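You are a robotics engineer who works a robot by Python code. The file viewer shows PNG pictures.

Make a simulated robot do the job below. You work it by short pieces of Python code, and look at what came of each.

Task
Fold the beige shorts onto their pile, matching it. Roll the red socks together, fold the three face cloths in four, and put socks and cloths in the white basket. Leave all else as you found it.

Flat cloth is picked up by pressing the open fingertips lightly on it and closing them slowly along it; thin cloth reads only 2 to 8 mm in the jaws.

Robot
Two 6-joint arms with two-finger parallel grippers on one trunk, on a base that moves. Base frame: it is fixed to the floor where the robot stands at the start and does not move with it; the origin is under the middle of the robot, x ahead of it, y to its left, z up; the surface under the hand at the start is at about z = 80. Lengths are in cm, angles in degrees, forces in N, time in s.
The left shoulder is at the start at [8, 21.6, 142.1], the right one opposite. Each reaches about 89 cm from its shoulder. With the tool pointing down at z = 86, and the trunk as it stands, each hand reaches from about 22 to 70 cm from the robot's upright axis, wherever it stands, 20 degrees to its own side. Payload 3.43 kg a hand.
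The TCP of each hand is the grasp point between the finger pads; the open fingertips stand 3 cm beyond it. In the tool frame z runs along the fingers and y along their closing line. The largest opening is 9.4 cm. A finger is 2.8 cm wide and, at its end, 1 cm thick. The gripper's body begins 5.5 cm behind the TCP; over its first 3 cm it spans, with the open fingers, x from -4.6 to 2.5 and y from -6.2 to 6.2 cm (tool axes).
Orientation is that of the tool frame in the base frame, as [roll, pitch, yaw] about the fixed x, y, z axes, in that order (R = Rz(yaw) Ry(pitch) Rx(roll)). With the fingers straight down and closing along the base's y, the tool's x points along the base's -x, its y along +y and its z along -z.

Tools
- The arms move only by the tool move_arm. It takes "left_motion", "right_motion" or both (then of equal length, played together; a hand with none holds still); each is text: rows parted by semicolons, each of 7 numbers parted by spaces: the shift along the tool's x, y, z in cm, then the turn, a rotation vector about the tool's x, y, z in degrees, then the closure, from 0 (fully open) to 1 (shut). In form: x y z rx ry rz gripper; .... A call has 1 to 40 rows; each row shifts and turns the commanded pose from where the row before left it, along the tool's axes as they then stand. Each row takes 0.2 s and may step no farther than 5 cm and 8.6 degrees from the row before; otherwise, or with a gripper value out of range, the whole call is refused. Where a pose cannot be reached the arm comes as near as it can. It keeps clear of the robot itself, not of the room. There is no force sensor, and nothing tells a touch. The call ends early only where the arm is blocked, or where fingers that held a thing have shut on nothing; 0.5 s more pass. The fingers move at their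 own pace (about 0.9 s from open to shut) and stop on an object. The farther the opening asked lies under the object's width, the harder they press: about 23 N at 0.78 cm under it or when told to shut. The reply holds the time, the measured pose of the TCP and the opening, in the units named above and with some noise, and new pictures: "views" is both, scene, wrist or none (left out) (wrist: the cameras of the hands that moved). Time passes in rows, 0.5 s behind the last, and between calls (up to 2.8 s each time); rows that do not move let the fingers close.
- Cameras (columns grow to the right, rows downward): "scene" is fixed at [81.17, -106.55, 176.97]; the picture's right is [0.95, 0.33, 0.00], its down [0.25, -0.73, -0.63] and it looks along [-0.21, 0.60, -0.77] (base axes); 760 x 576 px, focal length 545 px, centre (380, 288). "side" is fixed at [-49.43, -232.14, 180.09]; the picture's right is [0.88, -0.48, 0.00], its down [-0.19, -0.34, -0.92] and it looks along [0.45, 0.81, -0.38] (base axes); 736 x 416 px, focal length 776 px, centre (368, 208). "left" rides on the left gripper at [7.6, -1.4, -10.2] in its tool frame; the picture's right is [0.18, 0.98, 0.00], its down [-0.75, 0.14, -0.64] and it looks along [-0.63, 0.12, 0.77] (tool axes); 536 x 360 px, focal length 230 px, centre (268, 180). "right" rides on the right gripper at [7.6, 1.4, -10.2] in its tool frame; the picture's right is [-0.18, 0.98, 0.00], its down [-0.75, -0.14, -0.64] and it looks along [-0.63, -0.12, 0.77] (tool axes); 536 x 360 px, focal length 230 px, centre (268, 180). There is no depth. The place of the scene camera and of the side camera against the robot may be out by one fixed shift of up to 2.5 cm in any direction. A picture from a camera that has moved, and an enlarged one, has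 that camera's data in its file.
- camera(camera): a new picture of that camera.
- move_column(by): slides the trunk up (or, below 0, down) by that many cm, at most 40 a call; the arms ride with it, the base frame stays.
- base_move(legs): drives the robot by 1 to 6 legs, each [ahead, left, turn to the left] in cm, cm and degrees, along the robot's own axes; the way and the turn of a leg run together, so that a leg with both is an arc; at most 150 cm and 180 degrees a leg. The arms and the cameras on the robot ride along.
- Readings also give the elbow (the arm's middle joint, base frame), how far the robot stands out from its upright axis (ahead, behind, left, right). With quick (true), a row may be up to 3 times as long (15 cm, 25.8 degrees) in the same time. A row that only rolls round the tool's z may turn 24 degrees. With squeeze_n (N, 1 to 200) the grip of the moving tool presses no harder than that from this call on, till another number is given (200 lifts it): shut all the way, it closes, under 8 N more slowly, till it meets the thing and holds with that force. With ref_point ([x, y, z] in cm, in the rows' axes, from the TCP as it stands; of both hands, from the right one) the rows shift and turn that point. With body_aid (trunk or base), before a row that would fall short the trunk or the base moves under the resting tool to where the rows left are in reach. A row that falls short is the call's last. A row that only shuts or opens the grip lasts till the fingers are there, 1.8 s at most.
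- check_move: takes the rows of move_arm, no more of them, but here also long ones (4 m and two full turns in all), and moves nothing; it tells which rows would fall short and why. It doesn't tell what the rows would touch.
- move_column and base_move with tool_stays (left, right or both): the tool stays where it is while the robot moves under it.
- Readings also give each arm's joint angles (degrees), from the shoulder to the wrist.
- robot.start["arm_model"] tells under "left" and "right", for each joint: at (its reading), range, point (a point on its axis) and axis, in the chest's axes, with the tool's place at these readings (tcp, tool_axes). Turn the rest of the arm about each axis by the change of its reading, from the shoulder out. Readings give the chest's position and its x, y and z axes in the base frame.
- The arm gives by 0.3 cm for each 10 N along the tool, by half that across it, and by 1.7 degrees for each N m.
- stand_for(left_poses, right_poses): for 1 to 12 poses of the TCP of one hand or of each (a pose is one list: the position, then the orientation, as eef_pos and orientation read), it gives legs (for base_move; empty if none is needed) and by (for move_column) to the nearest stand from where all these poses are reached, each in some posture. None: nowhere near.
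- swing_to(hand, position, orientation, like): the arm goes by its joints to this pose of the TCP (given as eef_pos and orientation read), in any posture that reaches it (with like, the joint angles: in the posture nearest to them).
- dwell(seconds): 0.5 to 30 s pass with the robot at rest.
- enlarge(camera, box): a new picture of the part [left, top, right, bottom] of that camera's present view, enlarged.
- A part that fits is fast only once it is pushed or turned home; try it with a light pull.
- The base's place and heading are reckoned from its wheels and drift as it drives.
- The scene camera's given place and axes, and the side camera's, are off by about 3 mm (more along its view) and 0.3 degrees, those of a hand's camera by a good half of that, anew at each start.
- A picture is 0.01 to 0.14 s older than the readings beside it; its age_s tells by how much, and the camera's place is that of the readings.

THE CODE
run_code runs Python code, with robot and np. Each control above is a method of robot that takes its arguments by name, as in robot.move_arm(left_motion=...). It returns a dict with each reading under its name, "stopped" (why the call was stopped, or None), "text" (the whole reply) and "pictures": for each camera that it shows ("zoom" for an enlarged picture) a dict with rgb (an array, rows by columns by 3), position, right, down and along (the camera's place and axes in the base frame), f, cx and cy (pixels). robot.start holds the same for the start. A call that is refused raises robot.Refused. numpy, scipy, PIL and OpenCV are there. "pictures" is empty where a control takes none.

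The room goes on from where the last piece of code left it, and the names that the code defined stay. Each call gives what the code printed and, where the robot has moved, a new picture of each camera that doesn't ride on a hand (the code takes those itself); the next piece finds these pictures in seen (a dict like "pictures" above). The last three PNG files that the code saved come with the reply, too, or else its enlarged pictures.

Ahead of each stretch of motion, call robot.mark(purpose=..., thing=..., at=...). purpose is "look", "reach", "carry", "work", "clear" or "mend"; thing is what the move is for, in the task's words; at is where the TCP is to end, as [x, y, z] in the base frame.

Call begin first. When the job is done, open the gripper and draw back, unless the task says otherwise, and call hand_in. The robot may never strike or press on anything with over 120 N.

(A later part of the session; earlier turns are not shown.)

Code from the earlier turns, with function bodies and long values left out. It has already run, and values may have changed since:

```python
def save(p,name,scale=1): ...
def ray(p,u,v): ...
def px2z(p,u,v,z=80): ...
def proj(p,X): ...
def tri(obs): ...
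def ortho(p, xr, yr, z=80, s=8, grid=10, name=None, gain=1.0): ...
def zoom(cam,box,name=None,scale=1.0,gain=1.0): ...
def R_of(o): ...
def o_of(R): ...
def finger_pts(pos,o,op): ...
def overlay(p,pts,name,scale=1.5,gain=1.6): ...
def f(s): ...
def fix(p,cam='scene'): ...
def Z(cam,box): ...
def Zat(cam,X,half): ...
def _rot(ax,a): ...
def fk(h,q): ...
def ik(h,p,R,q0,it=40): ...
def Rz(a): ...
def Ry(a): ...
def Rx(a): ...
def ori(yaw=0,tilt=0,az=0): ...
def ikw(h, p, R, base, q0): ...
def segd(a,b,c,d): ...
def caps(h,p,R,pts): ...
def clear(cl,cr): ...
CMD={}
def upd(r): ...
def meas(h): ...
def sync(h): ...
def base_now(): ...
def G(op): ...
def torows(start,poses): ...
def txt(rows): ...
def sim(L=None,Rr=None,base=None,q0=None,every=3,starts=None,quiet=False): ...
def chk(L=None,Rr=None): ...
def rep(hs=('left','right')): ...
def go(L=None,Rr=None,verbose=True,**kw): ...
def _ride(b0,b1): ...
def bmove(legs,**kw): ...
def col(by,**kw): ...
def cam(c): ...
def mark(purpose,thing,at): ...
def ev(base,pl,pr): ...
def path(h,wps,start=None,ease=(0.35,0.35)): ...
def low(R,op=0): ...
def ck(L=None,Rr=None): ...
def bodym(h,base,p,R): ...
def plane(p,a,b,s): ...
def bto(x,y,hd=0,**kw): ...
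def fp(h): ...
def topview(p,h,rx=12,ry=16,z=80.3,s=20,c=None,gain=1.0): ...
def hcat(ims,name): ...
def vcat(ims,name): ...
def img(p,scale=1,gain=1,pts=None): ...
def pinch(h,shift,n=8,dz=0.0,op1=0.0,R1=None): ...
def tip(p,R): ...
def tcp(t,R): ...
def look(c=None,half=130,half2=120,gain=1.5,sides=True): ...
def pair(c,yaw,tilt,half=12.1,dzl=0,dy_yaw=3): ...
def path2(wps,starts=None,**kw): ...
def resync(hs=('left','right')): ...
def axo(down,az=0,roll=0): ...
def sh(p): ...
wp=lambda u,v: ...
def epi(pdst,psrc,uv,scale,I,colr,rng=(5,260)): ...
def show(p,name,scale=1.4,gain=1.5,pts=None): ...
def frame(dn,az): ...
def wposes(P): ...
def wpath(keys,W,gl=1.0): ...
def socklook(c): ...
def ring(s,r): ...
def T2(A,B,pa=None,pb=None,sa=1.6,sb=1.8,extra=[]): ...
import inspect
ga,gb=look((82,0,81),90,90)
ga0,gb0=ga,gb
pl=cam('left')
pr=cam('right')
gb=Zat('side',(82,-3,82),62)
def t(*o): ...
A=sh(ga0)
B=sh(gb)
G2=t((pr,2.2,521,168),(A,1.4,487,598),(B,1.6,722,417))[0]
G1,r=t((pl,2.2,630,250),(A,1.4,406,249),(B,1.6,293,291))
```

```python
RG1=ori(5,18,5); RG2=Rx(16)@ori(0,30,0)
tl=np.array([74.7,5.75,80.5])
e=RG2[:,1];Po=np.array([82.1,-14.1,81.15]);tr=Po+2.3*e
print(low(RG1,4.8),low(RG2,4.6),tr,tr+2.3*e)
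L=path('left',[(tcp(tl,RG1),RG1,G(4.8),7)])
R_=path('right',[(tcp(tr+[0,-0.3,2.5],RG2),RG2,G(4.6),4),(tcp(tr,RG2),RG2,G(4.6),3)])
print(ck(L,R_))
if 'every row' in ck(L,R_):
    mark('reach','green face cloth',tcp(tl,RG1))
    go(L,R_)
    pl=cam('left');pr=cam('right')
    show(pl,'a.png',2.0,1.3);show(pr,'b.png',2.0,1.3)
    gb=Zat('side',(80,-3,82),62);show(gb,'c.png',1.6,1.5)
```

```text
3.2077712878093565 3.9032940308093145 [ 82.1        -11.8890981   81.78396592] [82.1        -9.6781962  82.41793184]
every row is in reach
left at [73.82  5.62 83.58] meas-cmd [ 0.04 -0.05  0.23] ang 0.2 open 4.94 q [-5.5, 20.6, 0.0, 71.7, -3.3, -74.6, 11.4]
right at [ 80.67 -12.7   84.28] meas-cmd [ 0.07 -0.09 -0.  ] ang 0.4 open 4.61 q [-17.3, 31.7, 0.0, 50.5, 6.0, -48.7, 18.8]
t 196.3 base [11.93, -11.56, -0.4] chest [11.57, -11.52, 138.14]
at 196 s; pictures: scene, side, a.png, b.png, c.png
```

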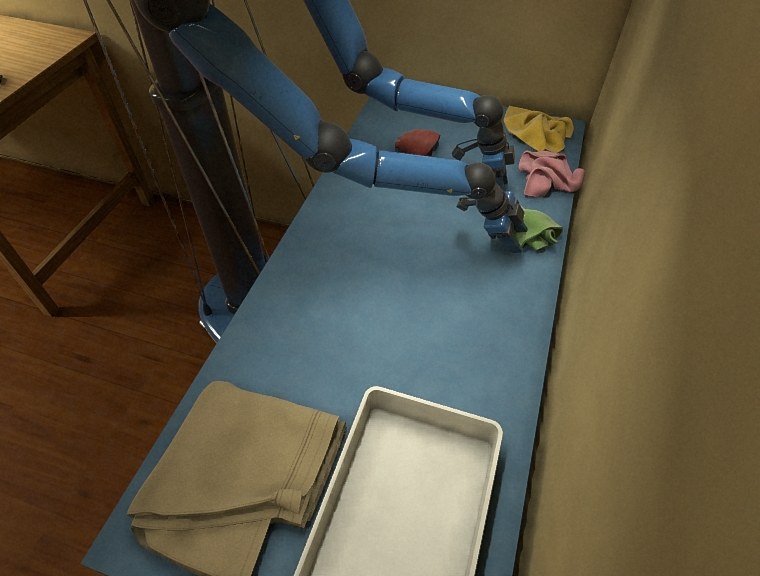

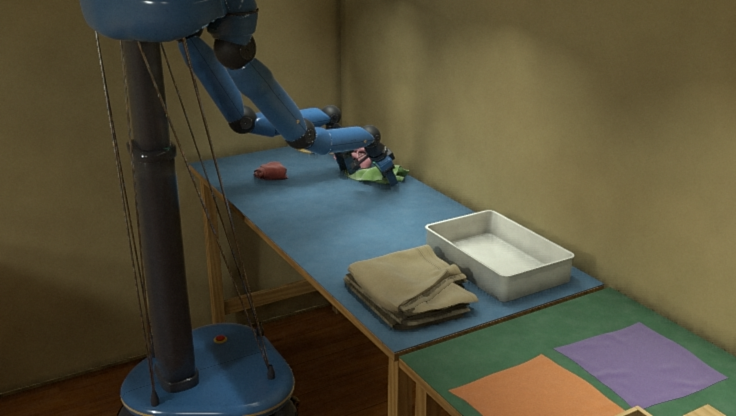

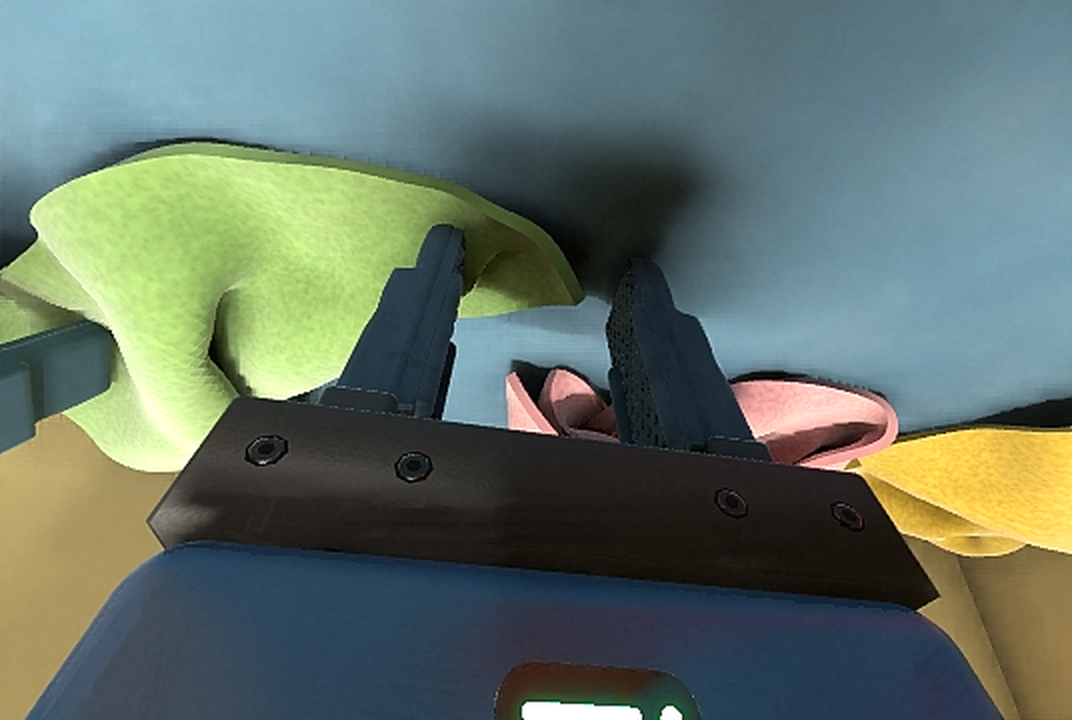

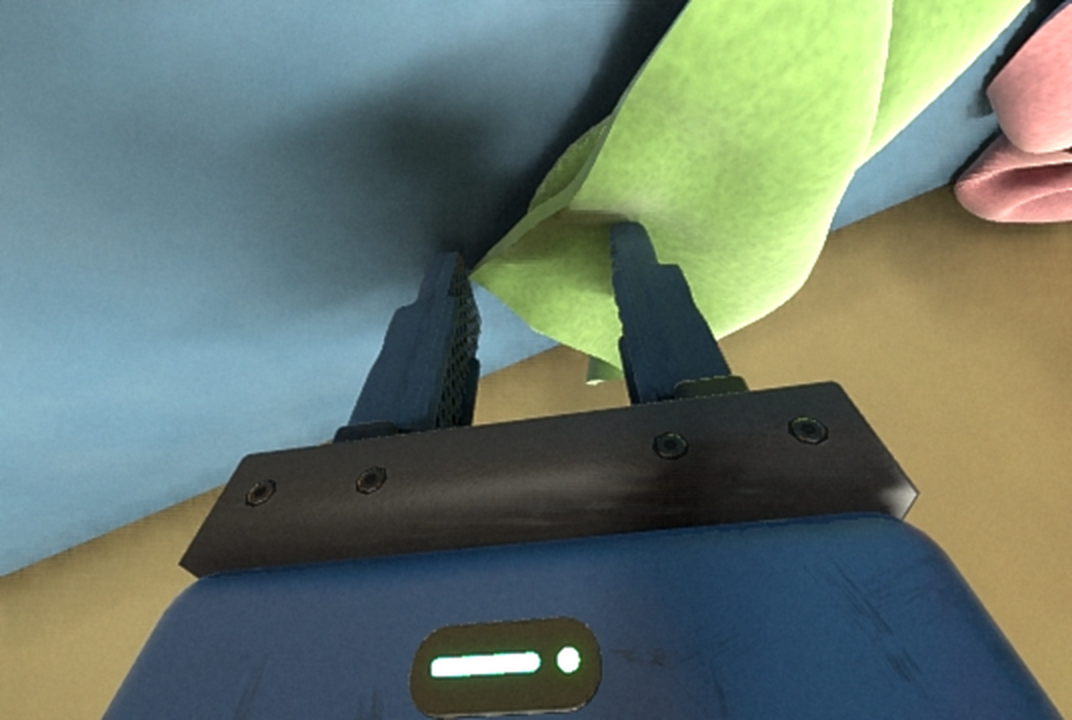

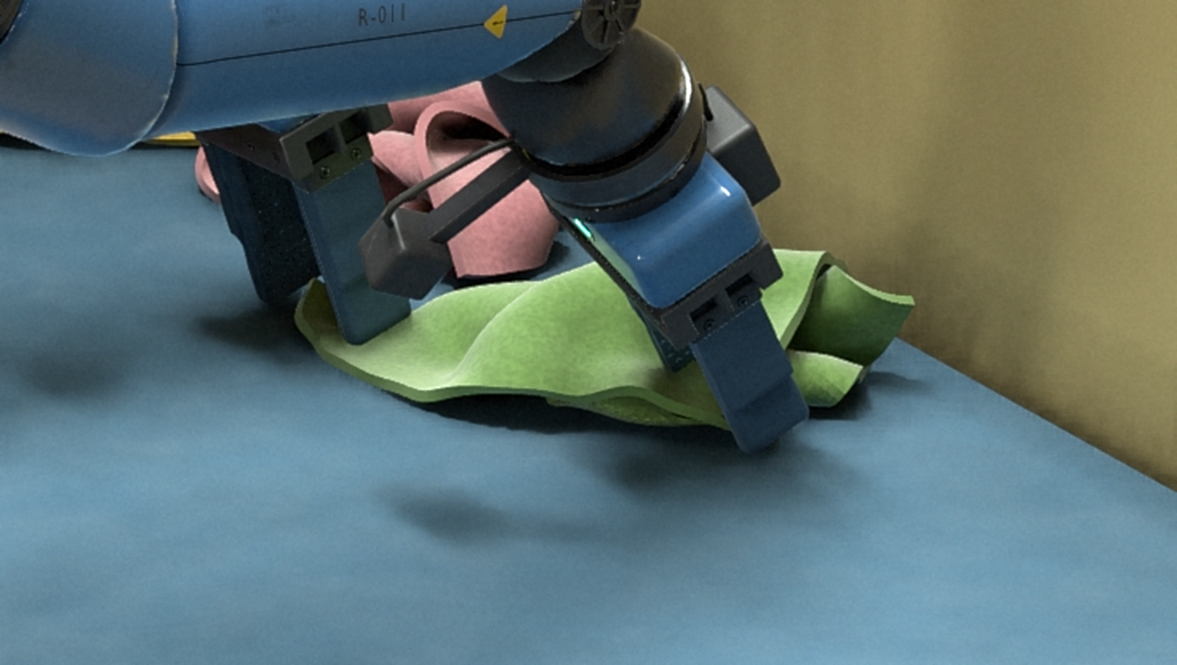

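```python
p,R=meas('right')[:2]
for z in (81,81.3,81.6,82): 
    X=px2z(pr,472/2,275/2,z);print(z,np.round(X,2),np.round(R.T@(X-p),2))
print(np.round(fp('right'),2))
za=Z('right',[180,80,360,200]);show(za,'a.png',2,1.2)
zb=Z('left',[0,90,120,200]);show(zb,'b.png',2,1.2)
ga=Zat('scene',(82,-12,82),63);show(ga,'c.png',1.3,1.5)
```

```text
81 [ 81.46 -13.75  81.  ] [ 0.76 -1.91  2.88]
81.3 [ 81.02 -13.71  81.3 ] [ 1.01 -1.79  2.41]
81.6 [ 80.57 -13.67  81.6 ] [ 1.25 -1.67  1.95]
82 [ 79.98 -13.62  82.  ] [ 1.58 -1.51  1.33]
[[ 83.39 -14.4   81.84]
 [ 83.39 -15.37  81.57]
 [ 80.98 -14.01  80.48]
 [ 80.98 -14.97  80.2 ]
 [ 83.4   -9.97  83.1 ]
 [ 83.4   -9.01  83.38]
 [ 80.98  -9.58  81.74]
 [ 80.98  -8.62  82.02]]
at 196 s; pictures: a.png, b.png, c.png
```

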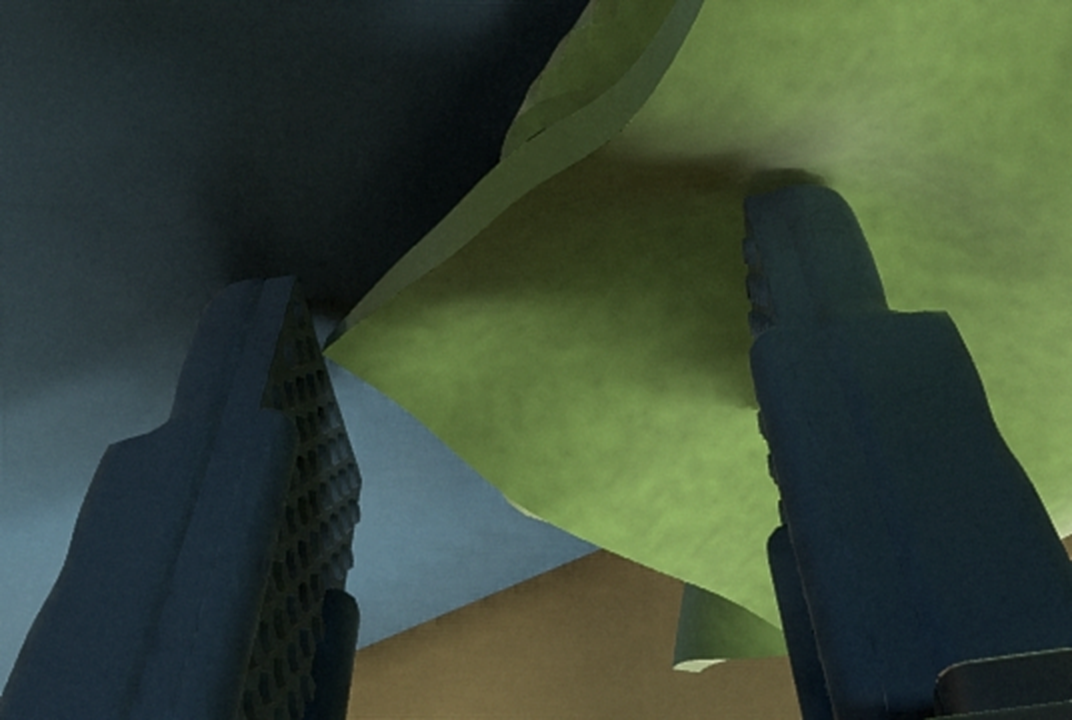

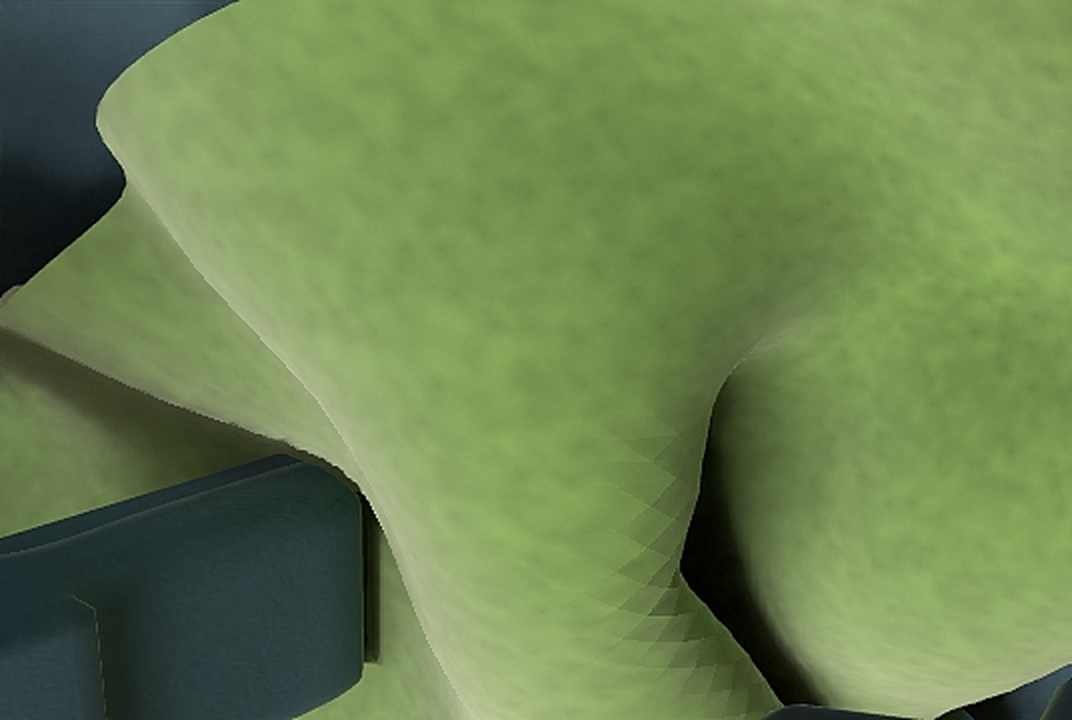

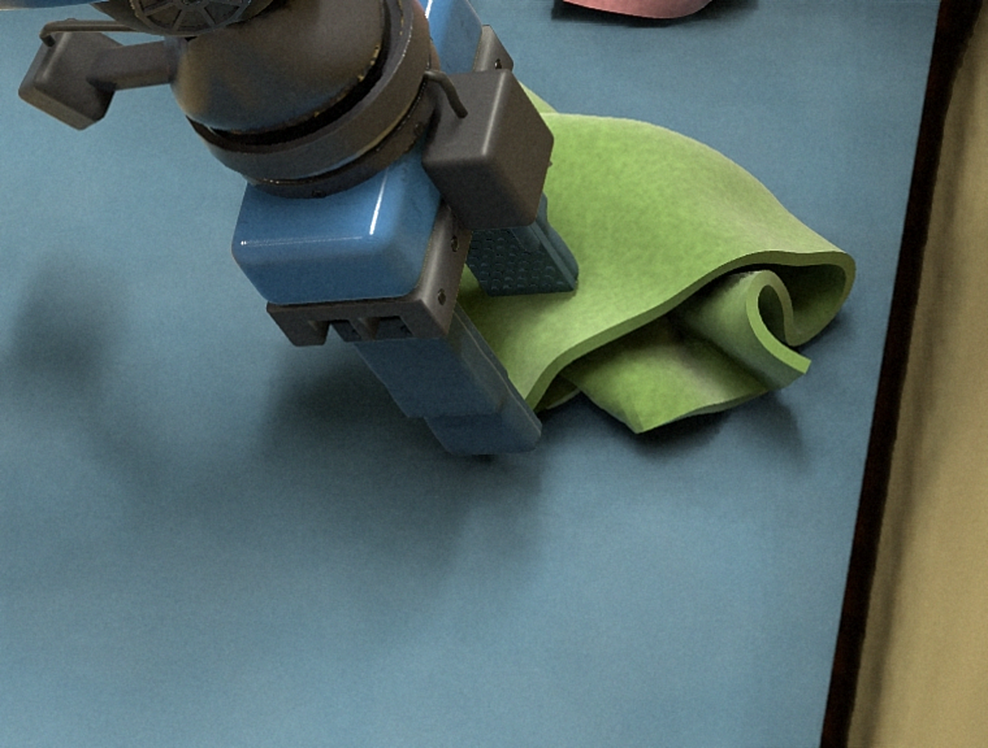

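```python
RG2=Rx(16)@ori(0,19,0);e=RG2[:,1]
def by_outer(Po,op,R,s=1): return (tcp(np.array(Po,float)+s*op/2*R[:,1],R),R,G(op))
seq=[((82.1,-14.2,80.95),4.6,Rx(16)@ori(0,25,0)),((82.1,-14.15,80.72),4.6,RG2),((82.1,-13.9,80.7),4.1,RG2),((82.1,-13.6,80.7),3.5,RG2),((82.1,-13.3,80.72),2.9,RG2),((82.1,-13.0,80.8),2.3,RG2),((82.1,-12.7,80.95),1.7,RG2),((82.1,-12.4,81.1),1.1,RG2),((82.1,-12.2,81.25),.5,RG2),((82.1,-12.0,81.35),0,RG2),((82.1,-12.0,81.35),0,RG2),((82.1,-12.0,81.35),0,RG2)]
R_=[by_outer(*s) for s in seq]
L=[CMD['left']]*2+pinch('left',(0.15,-1.9,0),8,dz=0.1)
print(len(L),len(R_),ck(L,R_))
if 'every row' in ck(L,R_):
    mark('work','green face cloth',R_[-1][0])
    go(L,R_)
    pl=cam('left');pr=cam('right')
    show(pl,'a.png',2.0,1.3);show(pr,'b.png',2.0,1.3)
    gb=Zat('side',(80,-3,82),62);show(gb,'c.png',1.6,1.5)
```

```text
12 12 every row is in reach
left at [73.88  3.79 83.61] meas-cmd [-0.05  0.02  0.16] ang 0.1 open 0.31 q [-7.8, 21.1, 0.0, 70.9, -4.2, -74.6, 13.7]
right at [ 81.13 -12.91  84.17] meas-cmd [ 0.01 -0.13  0.09] ang 0.3 open 0.41 q [-15.3, 41.5, 0.0, 35.5, 12.2, -54.7, 12.4]
t 199.7 base [11.93, -11.56, -0.4] chest [11.56, -11.51, 138.14]
at 201 s; pictures: scene, side, a.png, b.png, c.png
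```

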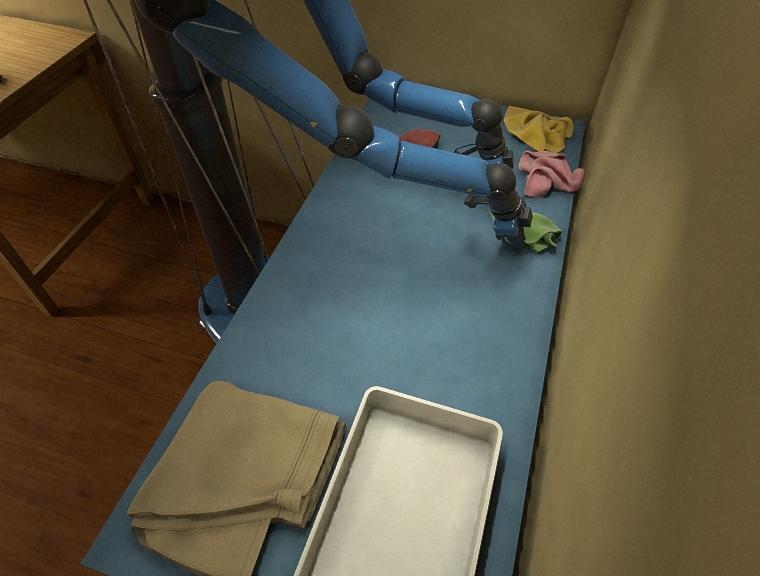

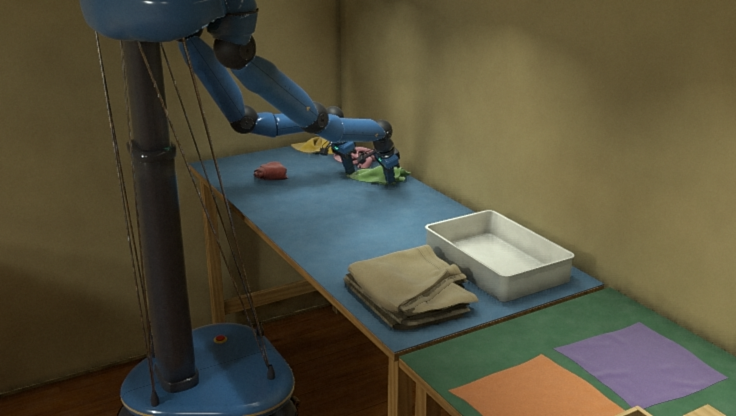

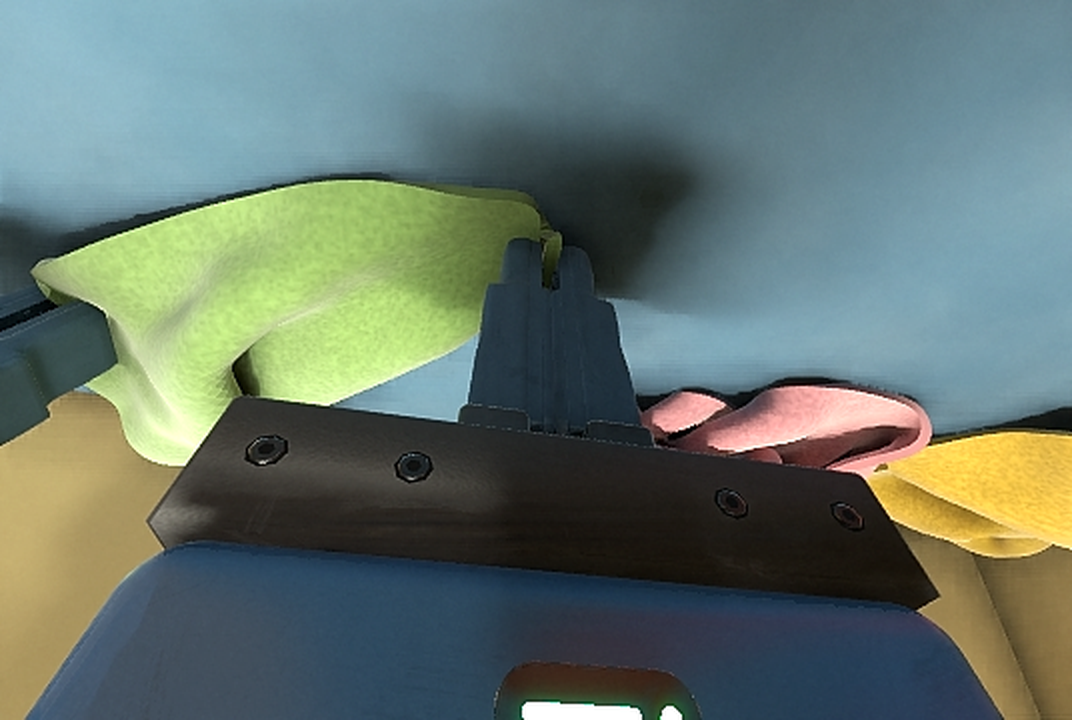

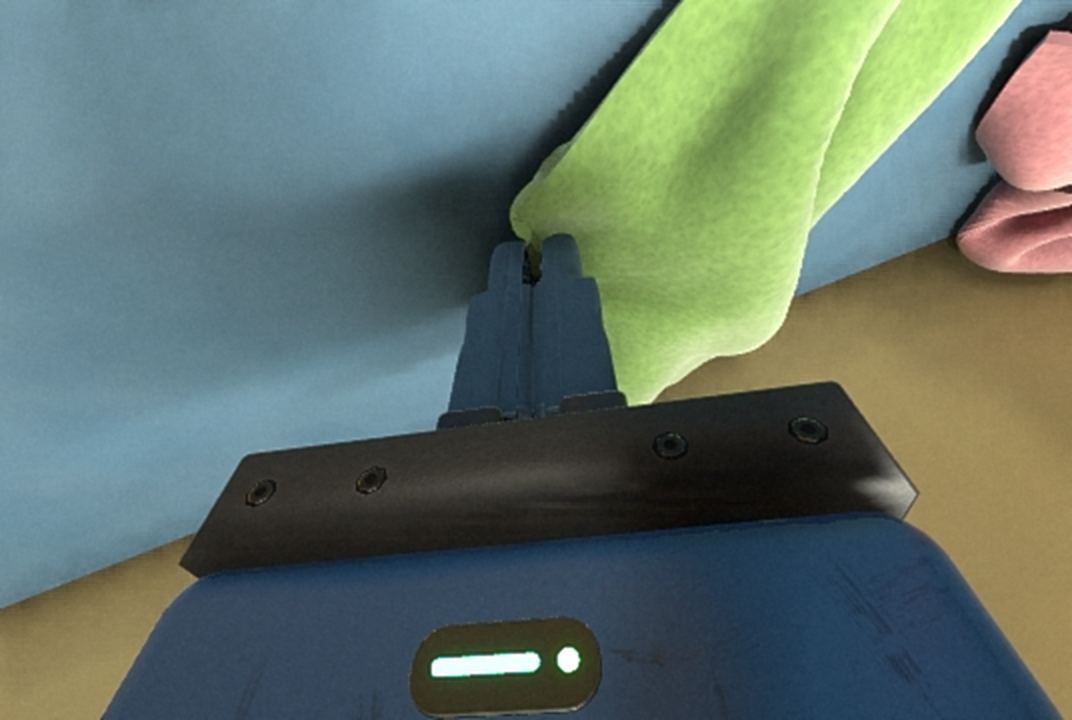

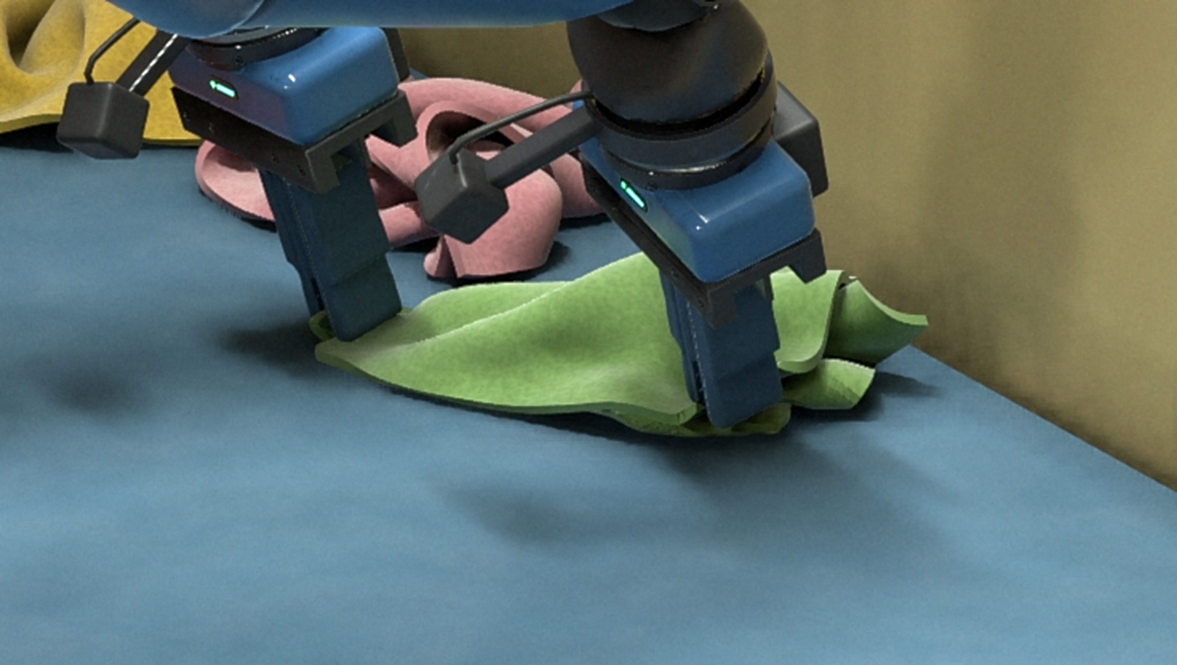

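```python
def hp(c,half,yw,tl,az=None,cy=0,dz=0):
    """two corner-holding hands, tips at c +- half along y"""
    az=yw if az is None else az
    c=np.array(c,float);e=Rz(cy)@np.array([0,1.,0])
    Rl=Rz(cy)@ori(yw,tl,-az);Rr=Rz(cy)@ori(-yw,tl,az)
    return [(tcp(c+half*e+[0,0,dz],Rl),Rl),(tcp(c-half*e-[0,0,dz],Rr),Rr)]
w=[(hp((72,-12,97),10,30,38,35,cy=12),1,8),(hp((56,-32,111),11.3,70,48,72),1,9)]
L,R_=path2(w)
print(ck(L,R_))
w2=w+[(hp((66,-32,96),11.5,80,45,90),1,8),(hp((60,-32,91),11.5,60,40,60),1,5),(hp((50,-32,82),11.5,45,40,45),1,5)]
L2,R2=path2(w2);print(ck(L2,R2));sim(L2,R2)
```

```text
right hand would fall short: row 13, 14, 15, 16, 17 (row 13: joint 5 at its end (1 is at the shoulder); short by 3.2 cm and 5.0 degrees; no clear posture reaches the last pose from here; it does with the base -20.0 cm ahead and 0.0 to the left; it does with th
right hand would fall short: row 13, 14, 15, 16, 17 (row 13: joint 5 at its end (1 is at the shoulder); short by 4.5 cm and 7.0 degrees; another posture of the arm reaches the last pose; with body_aid the robot looks for a place from which the rows are in reac
 0 |l p[74, 3, 84] q[-7, 19, 75, -2, -75, 17] ez105 dq4 |r p[81, -13, 85] q[-15, 38, 43, 13, -58, 14] ez112 dq8 clr7
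 3 |l p[72, 2, 90] q[-7, 14, 92, 5, -80, 30] ez104 dq6 |r p[78, -17, 91] q[-10, 27, 71, 18, -72, 19] ez108 dq9 clr10
 6 |l p[69, -1, 97] q[-9, 9, 109, 8, -83, 48] ez103 dq6 |r p[74, -21, 97] q[-4, 20, 93, 24, -85, 23] ez105 dq7 clr14
 9 |l p[65, -5, 103] q[-12, 9, 119, 14, -94, 65] ez103 dq7 |r p[69, -28, 103] q[7, 17, 107, 33, -101, 36] ez105 dq7 clr16
12 |l p[60, -12, 109] q[-20, 12, 127, 21, -105, 89] ez104 dq8 |r p[61, -38, 109] q[25, 18, 117, 50, -115, 54] ez105 dq7 ERR4.9 clr18
13 |l p[58, -15, 111] q[-23, 13, 128, 24, -106, 97] ez104 dq8 |r p[59, -41, 111] q[31, 19, 118, 57, -115, 62] ez105 dq7 ERR8.8 clr19
14 |l p[57, -17, 112] q[-24, 14, 129, 27, -106, 105] ez104 dq7 |r p[57, -43, 112] q[36, 21, 118, 64, -115, 69] ez106 dq8 ERR11.8 clr19
15 |l p[56, -18, 113] q[-25, 14, 130, 30, -105, 110] ez104 dq6 |r p[56, -45, 113] q[40, 22, 117, 69, -115, 77] ez106 dq8 ERR13.4 clr19
16 |l p[55, -19, 113] q[-24, 13, 130, 34, -103, 115] ez104 dq4 |r p[55, -45, 113] q[42, 23, 116, 72, -115, 84] ez106 dq7 ERR13.8 clr19
17 |l p[56, -19, 113] q[-23, 14, 128, 36, -104, 116] ez104 dq2 |r p[56, -45, 113] q[41, 23, 114, 71, -115, 84] ez106 dq2 ERR14.3 clr19
18 |l p[57, -19, 111] q[-22, 15, 124, 37, -103, 115] ez104 dq4 |r p[57, -46, 111] q[39, 24, 110, 67, -115, 83] ez107 dq4 ERR14.0 clr19
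19 |l p[59, -19, 109] q[-21, 15, 118, 38, -101, 114] ez104 dq5 |r p[59, -46, 109] q[37, 25, 105, 63, -115, 80] ez107 dq5 ERR12.8 clr19
20 |l p[61, -18, 107] q[-20, 16, 112, 39, -99, 112] ez104 dq7 |r p[61, -46, 107] q[35, 25, 98, 58, -115, 77] ez107 dq7 ERR10.9 clr19
21 |l p[63, -18, 104] q[-18, 18, 104, 40, -97, 109] ez105 dq7 |r p[63, -46, 104] q[33, 27, 91, 53, -115, 73] ez107 dq7 ERR8.8 clr19
22 |l p[64, -18, 102] q[-17, 20, 97, 41, -94, 107] ez105 dq7 |r p[64, -46, 102] q[32, 29, 83, 50, -115, 70] ez108 dq8 ERR6.5 clr19
23 |l p[66, -18, 100] q[-17, 21, 91, 42, -93, 105] ez106 dq6 |r p[66, -46, 100] q[30, 30, 76, 47, -115, 68] ez109 dq7 ERR4.7 clr19
24 |l p[66, -18, 98] q[-16, 22, 86, 43, -92, 105] ez106 dq4 |r p[66, -46, 98] q[30, 31, 71, 45, -115, 67] ez109 dq5 ERR3.7 clr19
25 |l p[66, -18, 97] q[-18, 20, 89, 39, -89, 100] ez105 dq4 |r p[66, -46, 97] q[30, 28, 76, 44, -115, 62] ez108 dq6 ERR1.7 clr20
27 |l p[63, -19, 95] q[-22, 12, 98, 30, -83, 94] ez104 dq5 |r p[63, -45, 95] q[32, 19, 89, 42, -113, 51] ez105 dq6 clr19
30 |l p[57, -19, 92] q[-30, 0, 107, 17, -71, 87] ez102 dq4 |r p[57, -45, 92] q[37, 5, 101, 41, -105, 31] ez102 dq6 clr19
33 |l p[50, -19, 85] q[-42, -11, 106, 5, -56, 89] ez102 dq5 |r p[50, -45, 85] q[44, -8, 104, 40, -96, 8] ez102 dq8 clr17
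34 |l p[49, -19, 84] q[-45, -12, 105, 0, -53, 90] ez102 dq5 |r p[49, -45, 84] q[46, -10, 104, 40, -94, 1] ez102 dq7 clr16
left rows 35 max step 3.8 cm 6.9 deg; right rows 35 max step 4.7 cm 6.9 deg; worst ik 14.33, min clearance 7.2
at 201 s; pictures: scene, side
```

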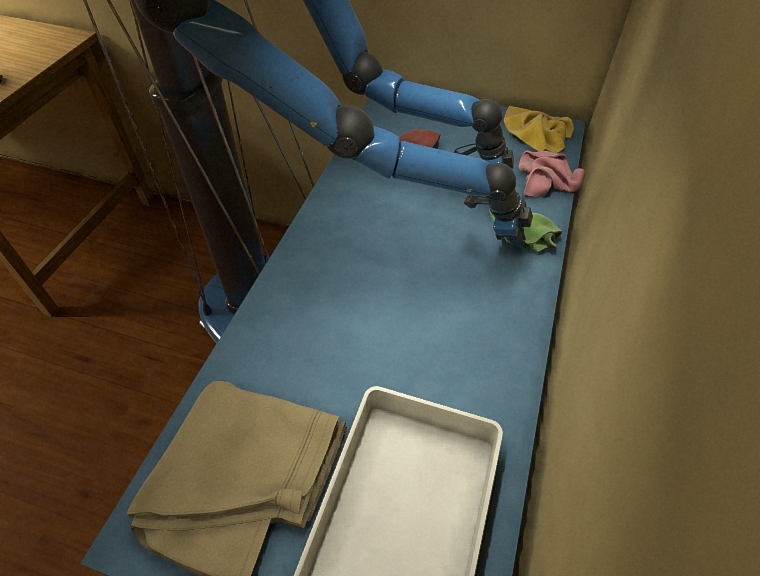

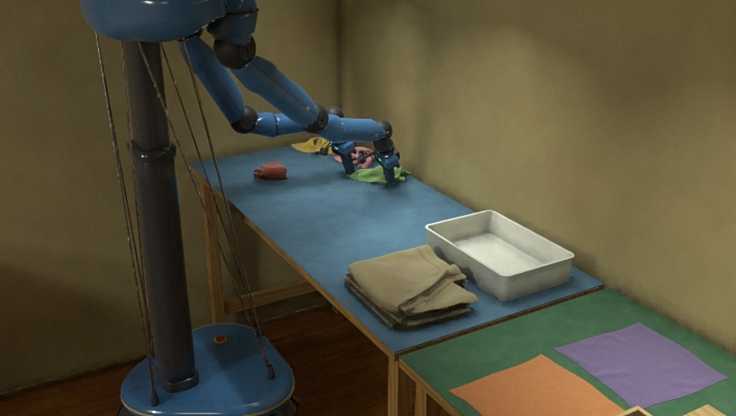

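```python
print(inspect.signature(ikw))
for cy_,yc in ((0,-28),(-10,-30),(-18,-30)):
  for (yw,tl,az) in ((70,55,45),(70,58,35),(60,55,30)):
    w=[(hp((72,-12,97),10,30,40,25,cy=12),1,8),(hp((55,yc,110),11.3,yw,tl,az,cy=cy_),1,9)]
    L,R_=path2(w)
    print(cy_,yc,yw,tl,az,ck(L,R_)[:130])
```

```text
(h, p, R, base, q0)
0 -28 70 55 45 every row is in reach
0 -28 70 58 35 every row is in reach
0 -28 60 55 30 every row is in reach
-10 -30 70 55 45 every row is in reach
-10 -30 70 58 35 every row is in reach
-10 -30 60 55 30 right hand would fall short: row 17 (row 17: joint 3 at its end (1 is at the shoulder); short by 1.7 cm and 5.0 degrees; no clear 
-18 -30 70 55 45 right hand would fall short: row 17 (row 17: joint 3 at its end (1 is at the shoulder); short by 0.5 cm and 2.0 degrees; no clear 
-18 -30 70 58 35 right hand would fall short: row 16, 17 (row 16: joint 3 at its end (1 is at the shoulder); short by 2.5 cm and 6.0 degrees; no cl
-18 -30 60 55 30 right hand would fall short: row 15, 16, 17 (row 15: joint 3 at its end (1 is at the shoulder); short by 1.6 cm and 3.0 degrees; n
at 201 s; pictures: scene, side
```

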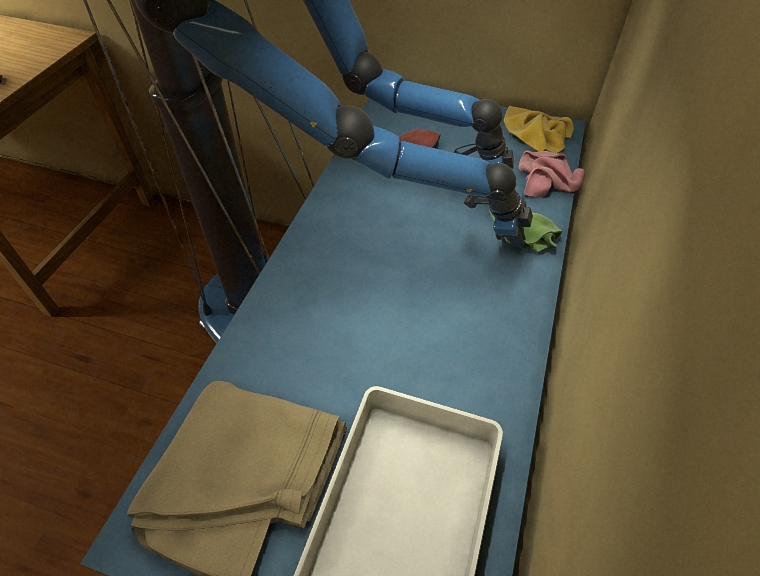

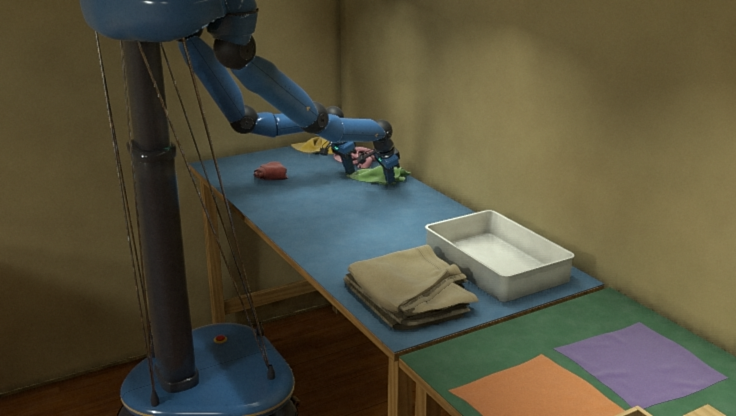

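```python
w=[(hp((72,-12,97),10,30,40,25,cy=12),1,8),(hp((56,-30,110),11.2,70,54,45),1,9)]
L,R_=path2(w);c=ck(L,R_);print(c)
if 'every row' in c:
    mark('carry','green face cloth',R_[-1][0])
    go(L,R_)
    pl=cam('left');pr=cam('right')
    hcat([img(pl,1.5,1.3),img(pr,1.5,1.3)],'c.png')
    ga,gb=look((57,-30,97),130,85)
```

```text
every row is in reach
left at [ 54.36 -17.13 111.78] meas-cmd [ 0.08 -0.05  0.02] ang 0.1 open 0.27 q [-33.7, 0.8, 0.0, 139.0, 8.9, -86.2, 107.8]
right at [ 54.26 -43.03 111.79] meas-cmd [-0.02 -0.11  0.03] ang 0.3 open 0.36 q [42.8, 6.4, 0.0, 132.2, 62.9, -115.1, 67.9]
t 205.0 base [11.93, -11.56, -0.4] chest [11.64, -11.54, 138.14]
at 207 s; pictures: scene, side, c.png, a.png, b.png
```

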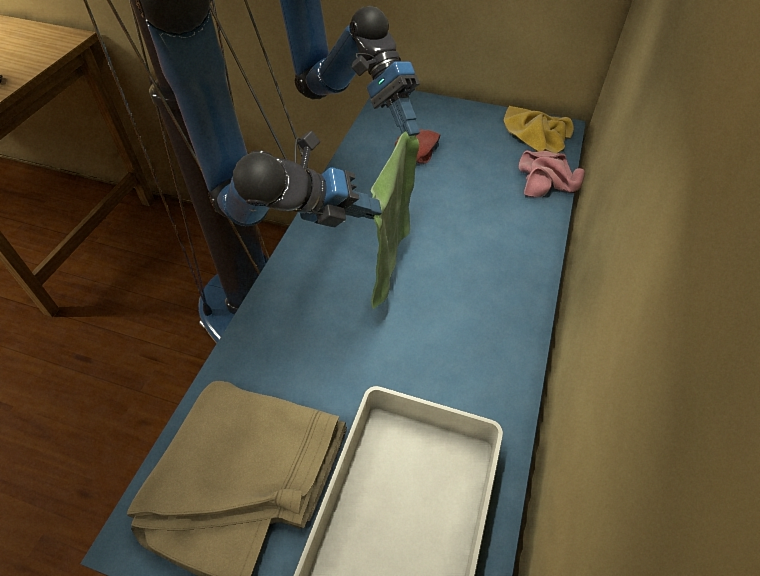

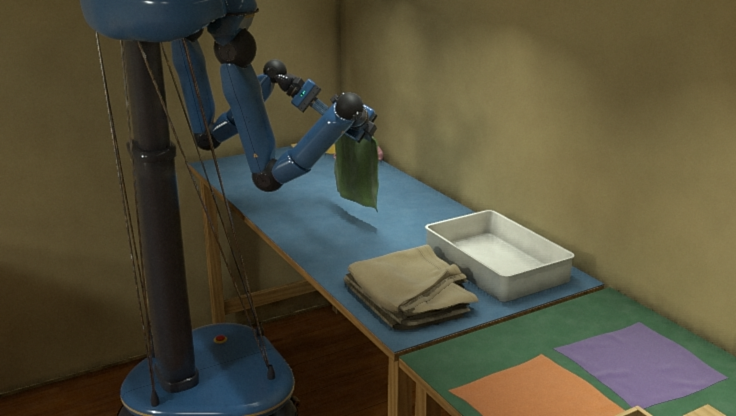

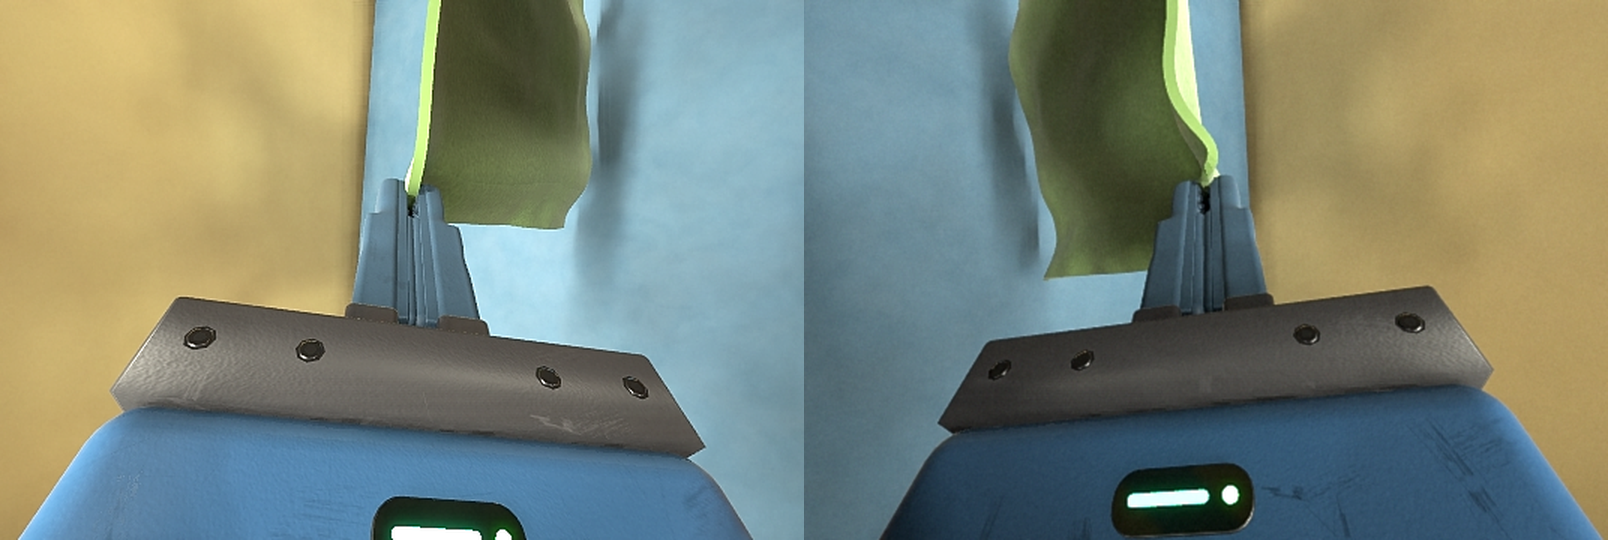

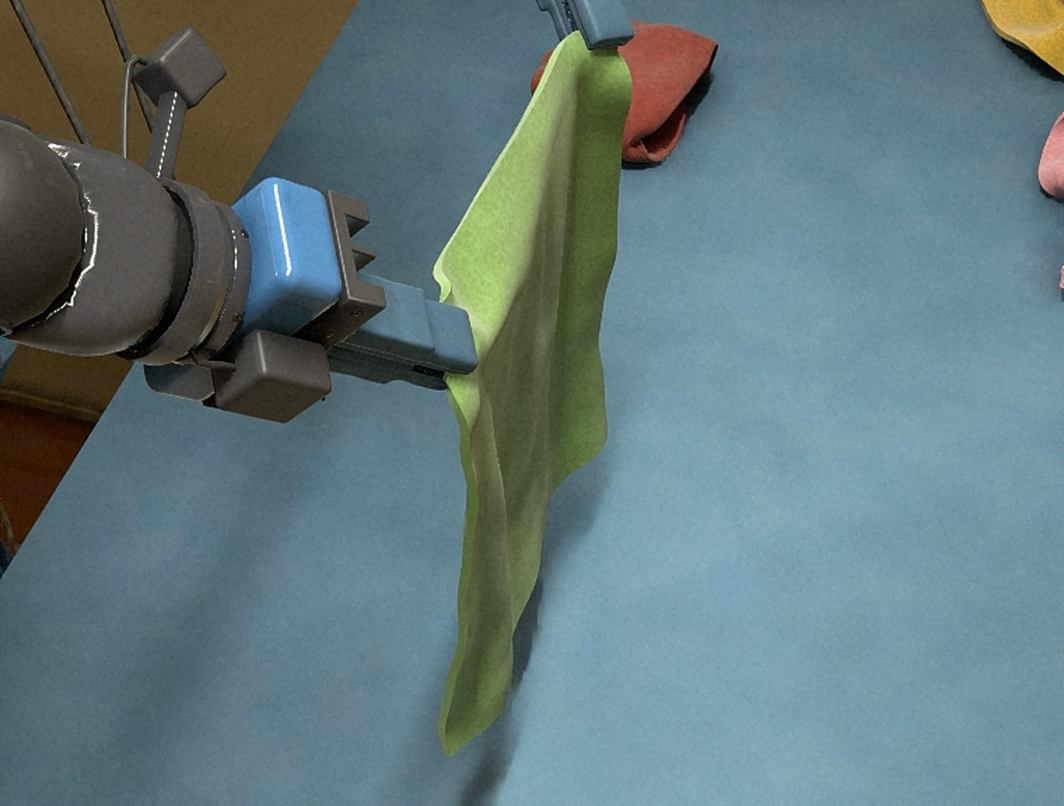

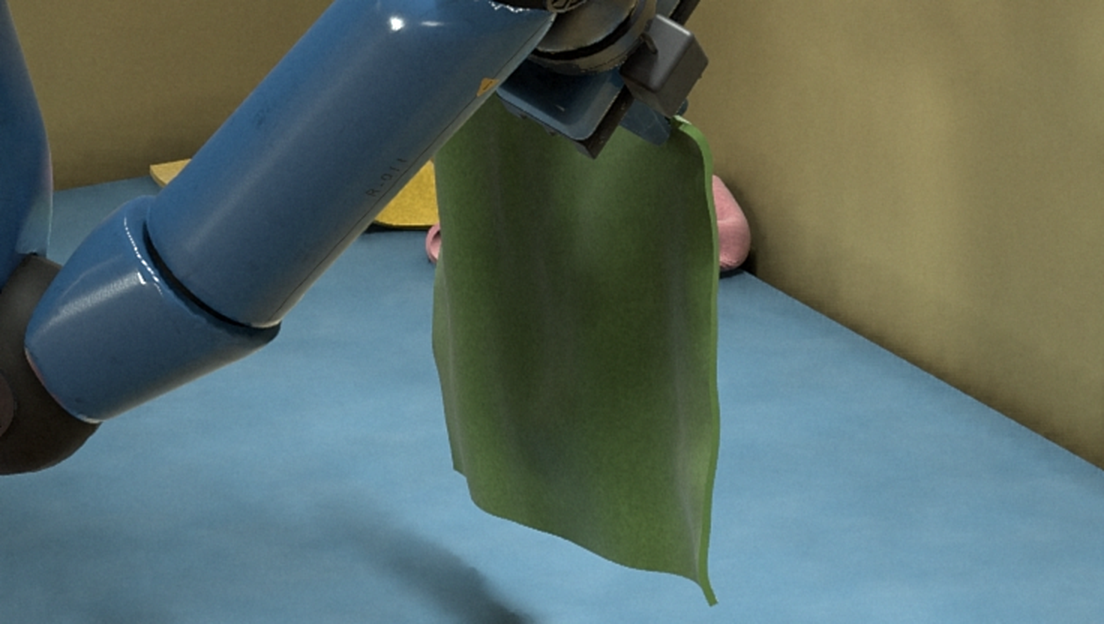

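```python
A=sh(ga);B=sh(gb)
print('BR',t((A,1.4,447,755),(B,1.5,714,603),(pr,1.5,240,278)))
print('BL',t((pl,1.5,563,228),(B,1.5,454,468)), t((pl,1.5,563,228),(B,1.5,454,468),(A,1.4,606,440)))
print('tips',tip(*CMD['left'][:2]),tip(*CMD['right'][:2]))
print('side edge R top',t((A,1.4,447,385),(B,1.5,700,130)))
```

```text
BR (array([ 56.67, -45.26,  86.6 ]), array([0.48, 0.76, 1.08]))
BL (array([ 56.54, -19.93,  85.32]), array([0.08, 0.08])) (array([ 57.08, -19.7 ,  84.85]), array([0.43, 0.53, 0.69]))
tips [ 56.  -18.8 110. ] [ 56.  -41.2 110. ]
side edge R top (array([ 56.93, -43.99, 110.09]), array([0.3, 0.3]))
at 207 s; pictures: none, as the robot has not moved
```

```python
def slay(x0,yc,half,dz,Lh=25,z0=80.2,xs=None):
    k=Lh/25
    pts=[((0.5,25),70,53,48,3),((7,20),68,50,52,3),((14,14.5),66,48,55,3),((19.5,10.5),65,47,55,3),((13,11.5),62,47,50,3),((8.5,9),58,46,47,2),((5,6.3),55,45,45,3)]
    w=[]
    for i,((dx,h),yw,tl,az,n) in enumerate(pts):
        ang=[0,.2,.5,.7,.2,-.4,-.7][i]
        w.append((hp((x0+dx*k,yc,z0+h*k),half,yw,tl,az,dz=dz*np.sqrt(1-ang**2),cy=-np.degrees(dz*ang/half)),1,n))
    return w
w=slay(58,-30,11.25,0.5)
L,R_=path2(w);c=ck(L,R_);print(c);sim(L,R_)
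```

```text
every row is in reach
 0 |l p[55, -17, 111] q[-32, 0, 137, 11, -85, 107] ez102 dq2 |r p[55, -43, 111] q[42, 6, 130, 62, -114, 66] ez102 dq2 clr19
 3 |l p[59, -17, 106] q[-27, 2, 126, 18, -79, 101] ez102 dq5 |r p[59, -43, 105] q[37, 7, 118, 56, -108, 59] ez103 dq4 clr19
 6 |l p[66, -17, 101] q[-21, 10, 107, 25, -74, 90] ez103 dq7 |r p[66, -43, 100] q[31, 14, 100, 50, -100, 53] ez104 dq6 clr19
 9 |l p[73, -17, 95] q[-17, 20, 84, 30, -66, 79] ez105 dq8 |r p[73, -43, 95] q[26, 23, 78, 47, -90, 45] ez106 dq8 clr19
12 |l p[75, -17, 93] q[-17, 23, 76, 30, -62, 75] ez106 dq5 |r p[75, -43, 93] q[25, 25, 71, 46, -85, 41] ez107 dq5 clr19
15 |l p[67, -17, 93] q[-23, 9, 96, 20, -63, 81] ez103 dq4 |r p[67, -43, 92] q[29, 12, 89, 45, -89, 35] ez104 dq4 clr19
18 |l p[62, -17, 90] q[-28, 1, 100, 13, -57, 83] ez102 dq2 |r p[63, -43, 89] q[31, 5, 93, 44, -88, 25] ez102 dq3 clr19
19 |l p[61, -17, 89] q[-29, 0, 100, 12, -56, 83] ez102 dq2 |r p[62, -43, 88] q[32, 4, 93, 44, -87, 23] ez102 dq2 clr18
left rows 20 max step 3.2 cm 2.6 deg; right rows 20 max step 3.0 cm 3.1 deg; worst ik 0.00, min clearance 18.3
at 209 s; pictures: scene, side
```

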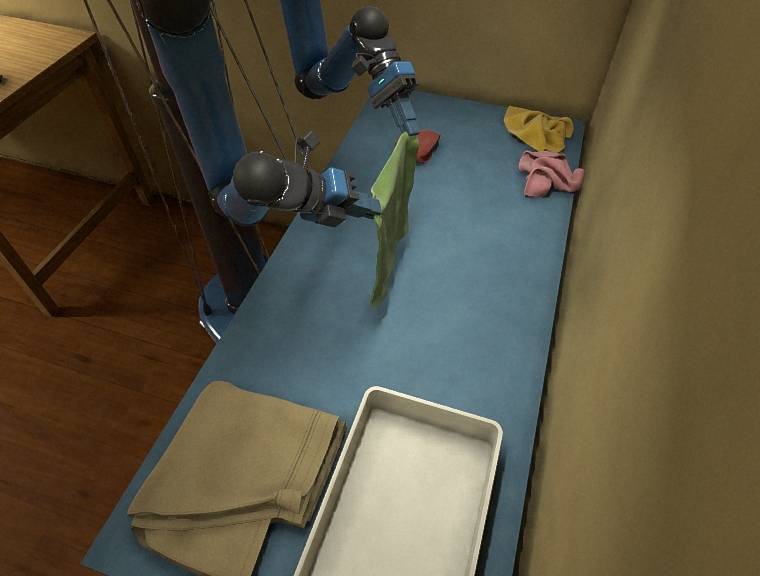

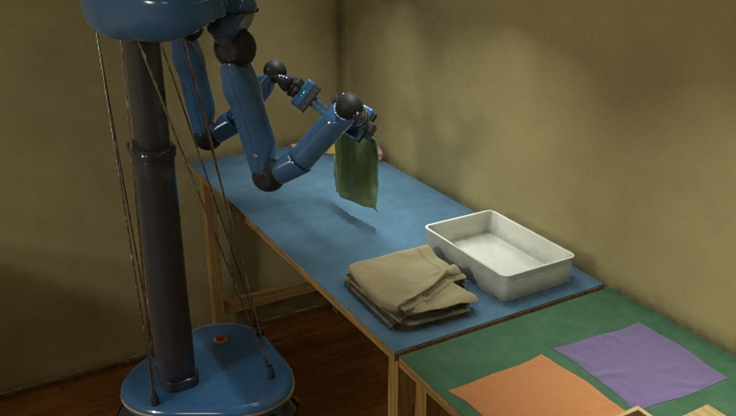

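```python
L,R_=path2(w[:4]);c=ck(L,R_);print(c)
if 'every row' in c:
    mark('work','green face cloth',R_[-1][0])
    go(L,R_)
    pl=cam('left');pr=cam('right')
    hcat([img(pl,1.5,1.3),img(pr,1.5,1.3)],'c.png')
    ga,gb=look((67,-30,84),110,70)
```

```text
every row is in reach
left at [ 76.69 -16.96  93.23] meas-cmd [ 0.04 -0.04  0.13] ang 0.3 open 0.27 q [-16.2, 25.2, 0.0, 71.8, 32.4, -61.7, 73.5]
right at [ 75.8  -43.08  92.43] meas-cmd [-0.04 -0.08  0.04] ang 0.4 open 0.36 q [24.7, 27.7, 0.0, 66.4, 46.2, -83.9, 41.0]
t 211.9 base [11.93, -11.56, -0.4] chest [11.61, -11.53, 138.14]
at 212 s; pictures: scene, side, c.png, a.png, b.png
```

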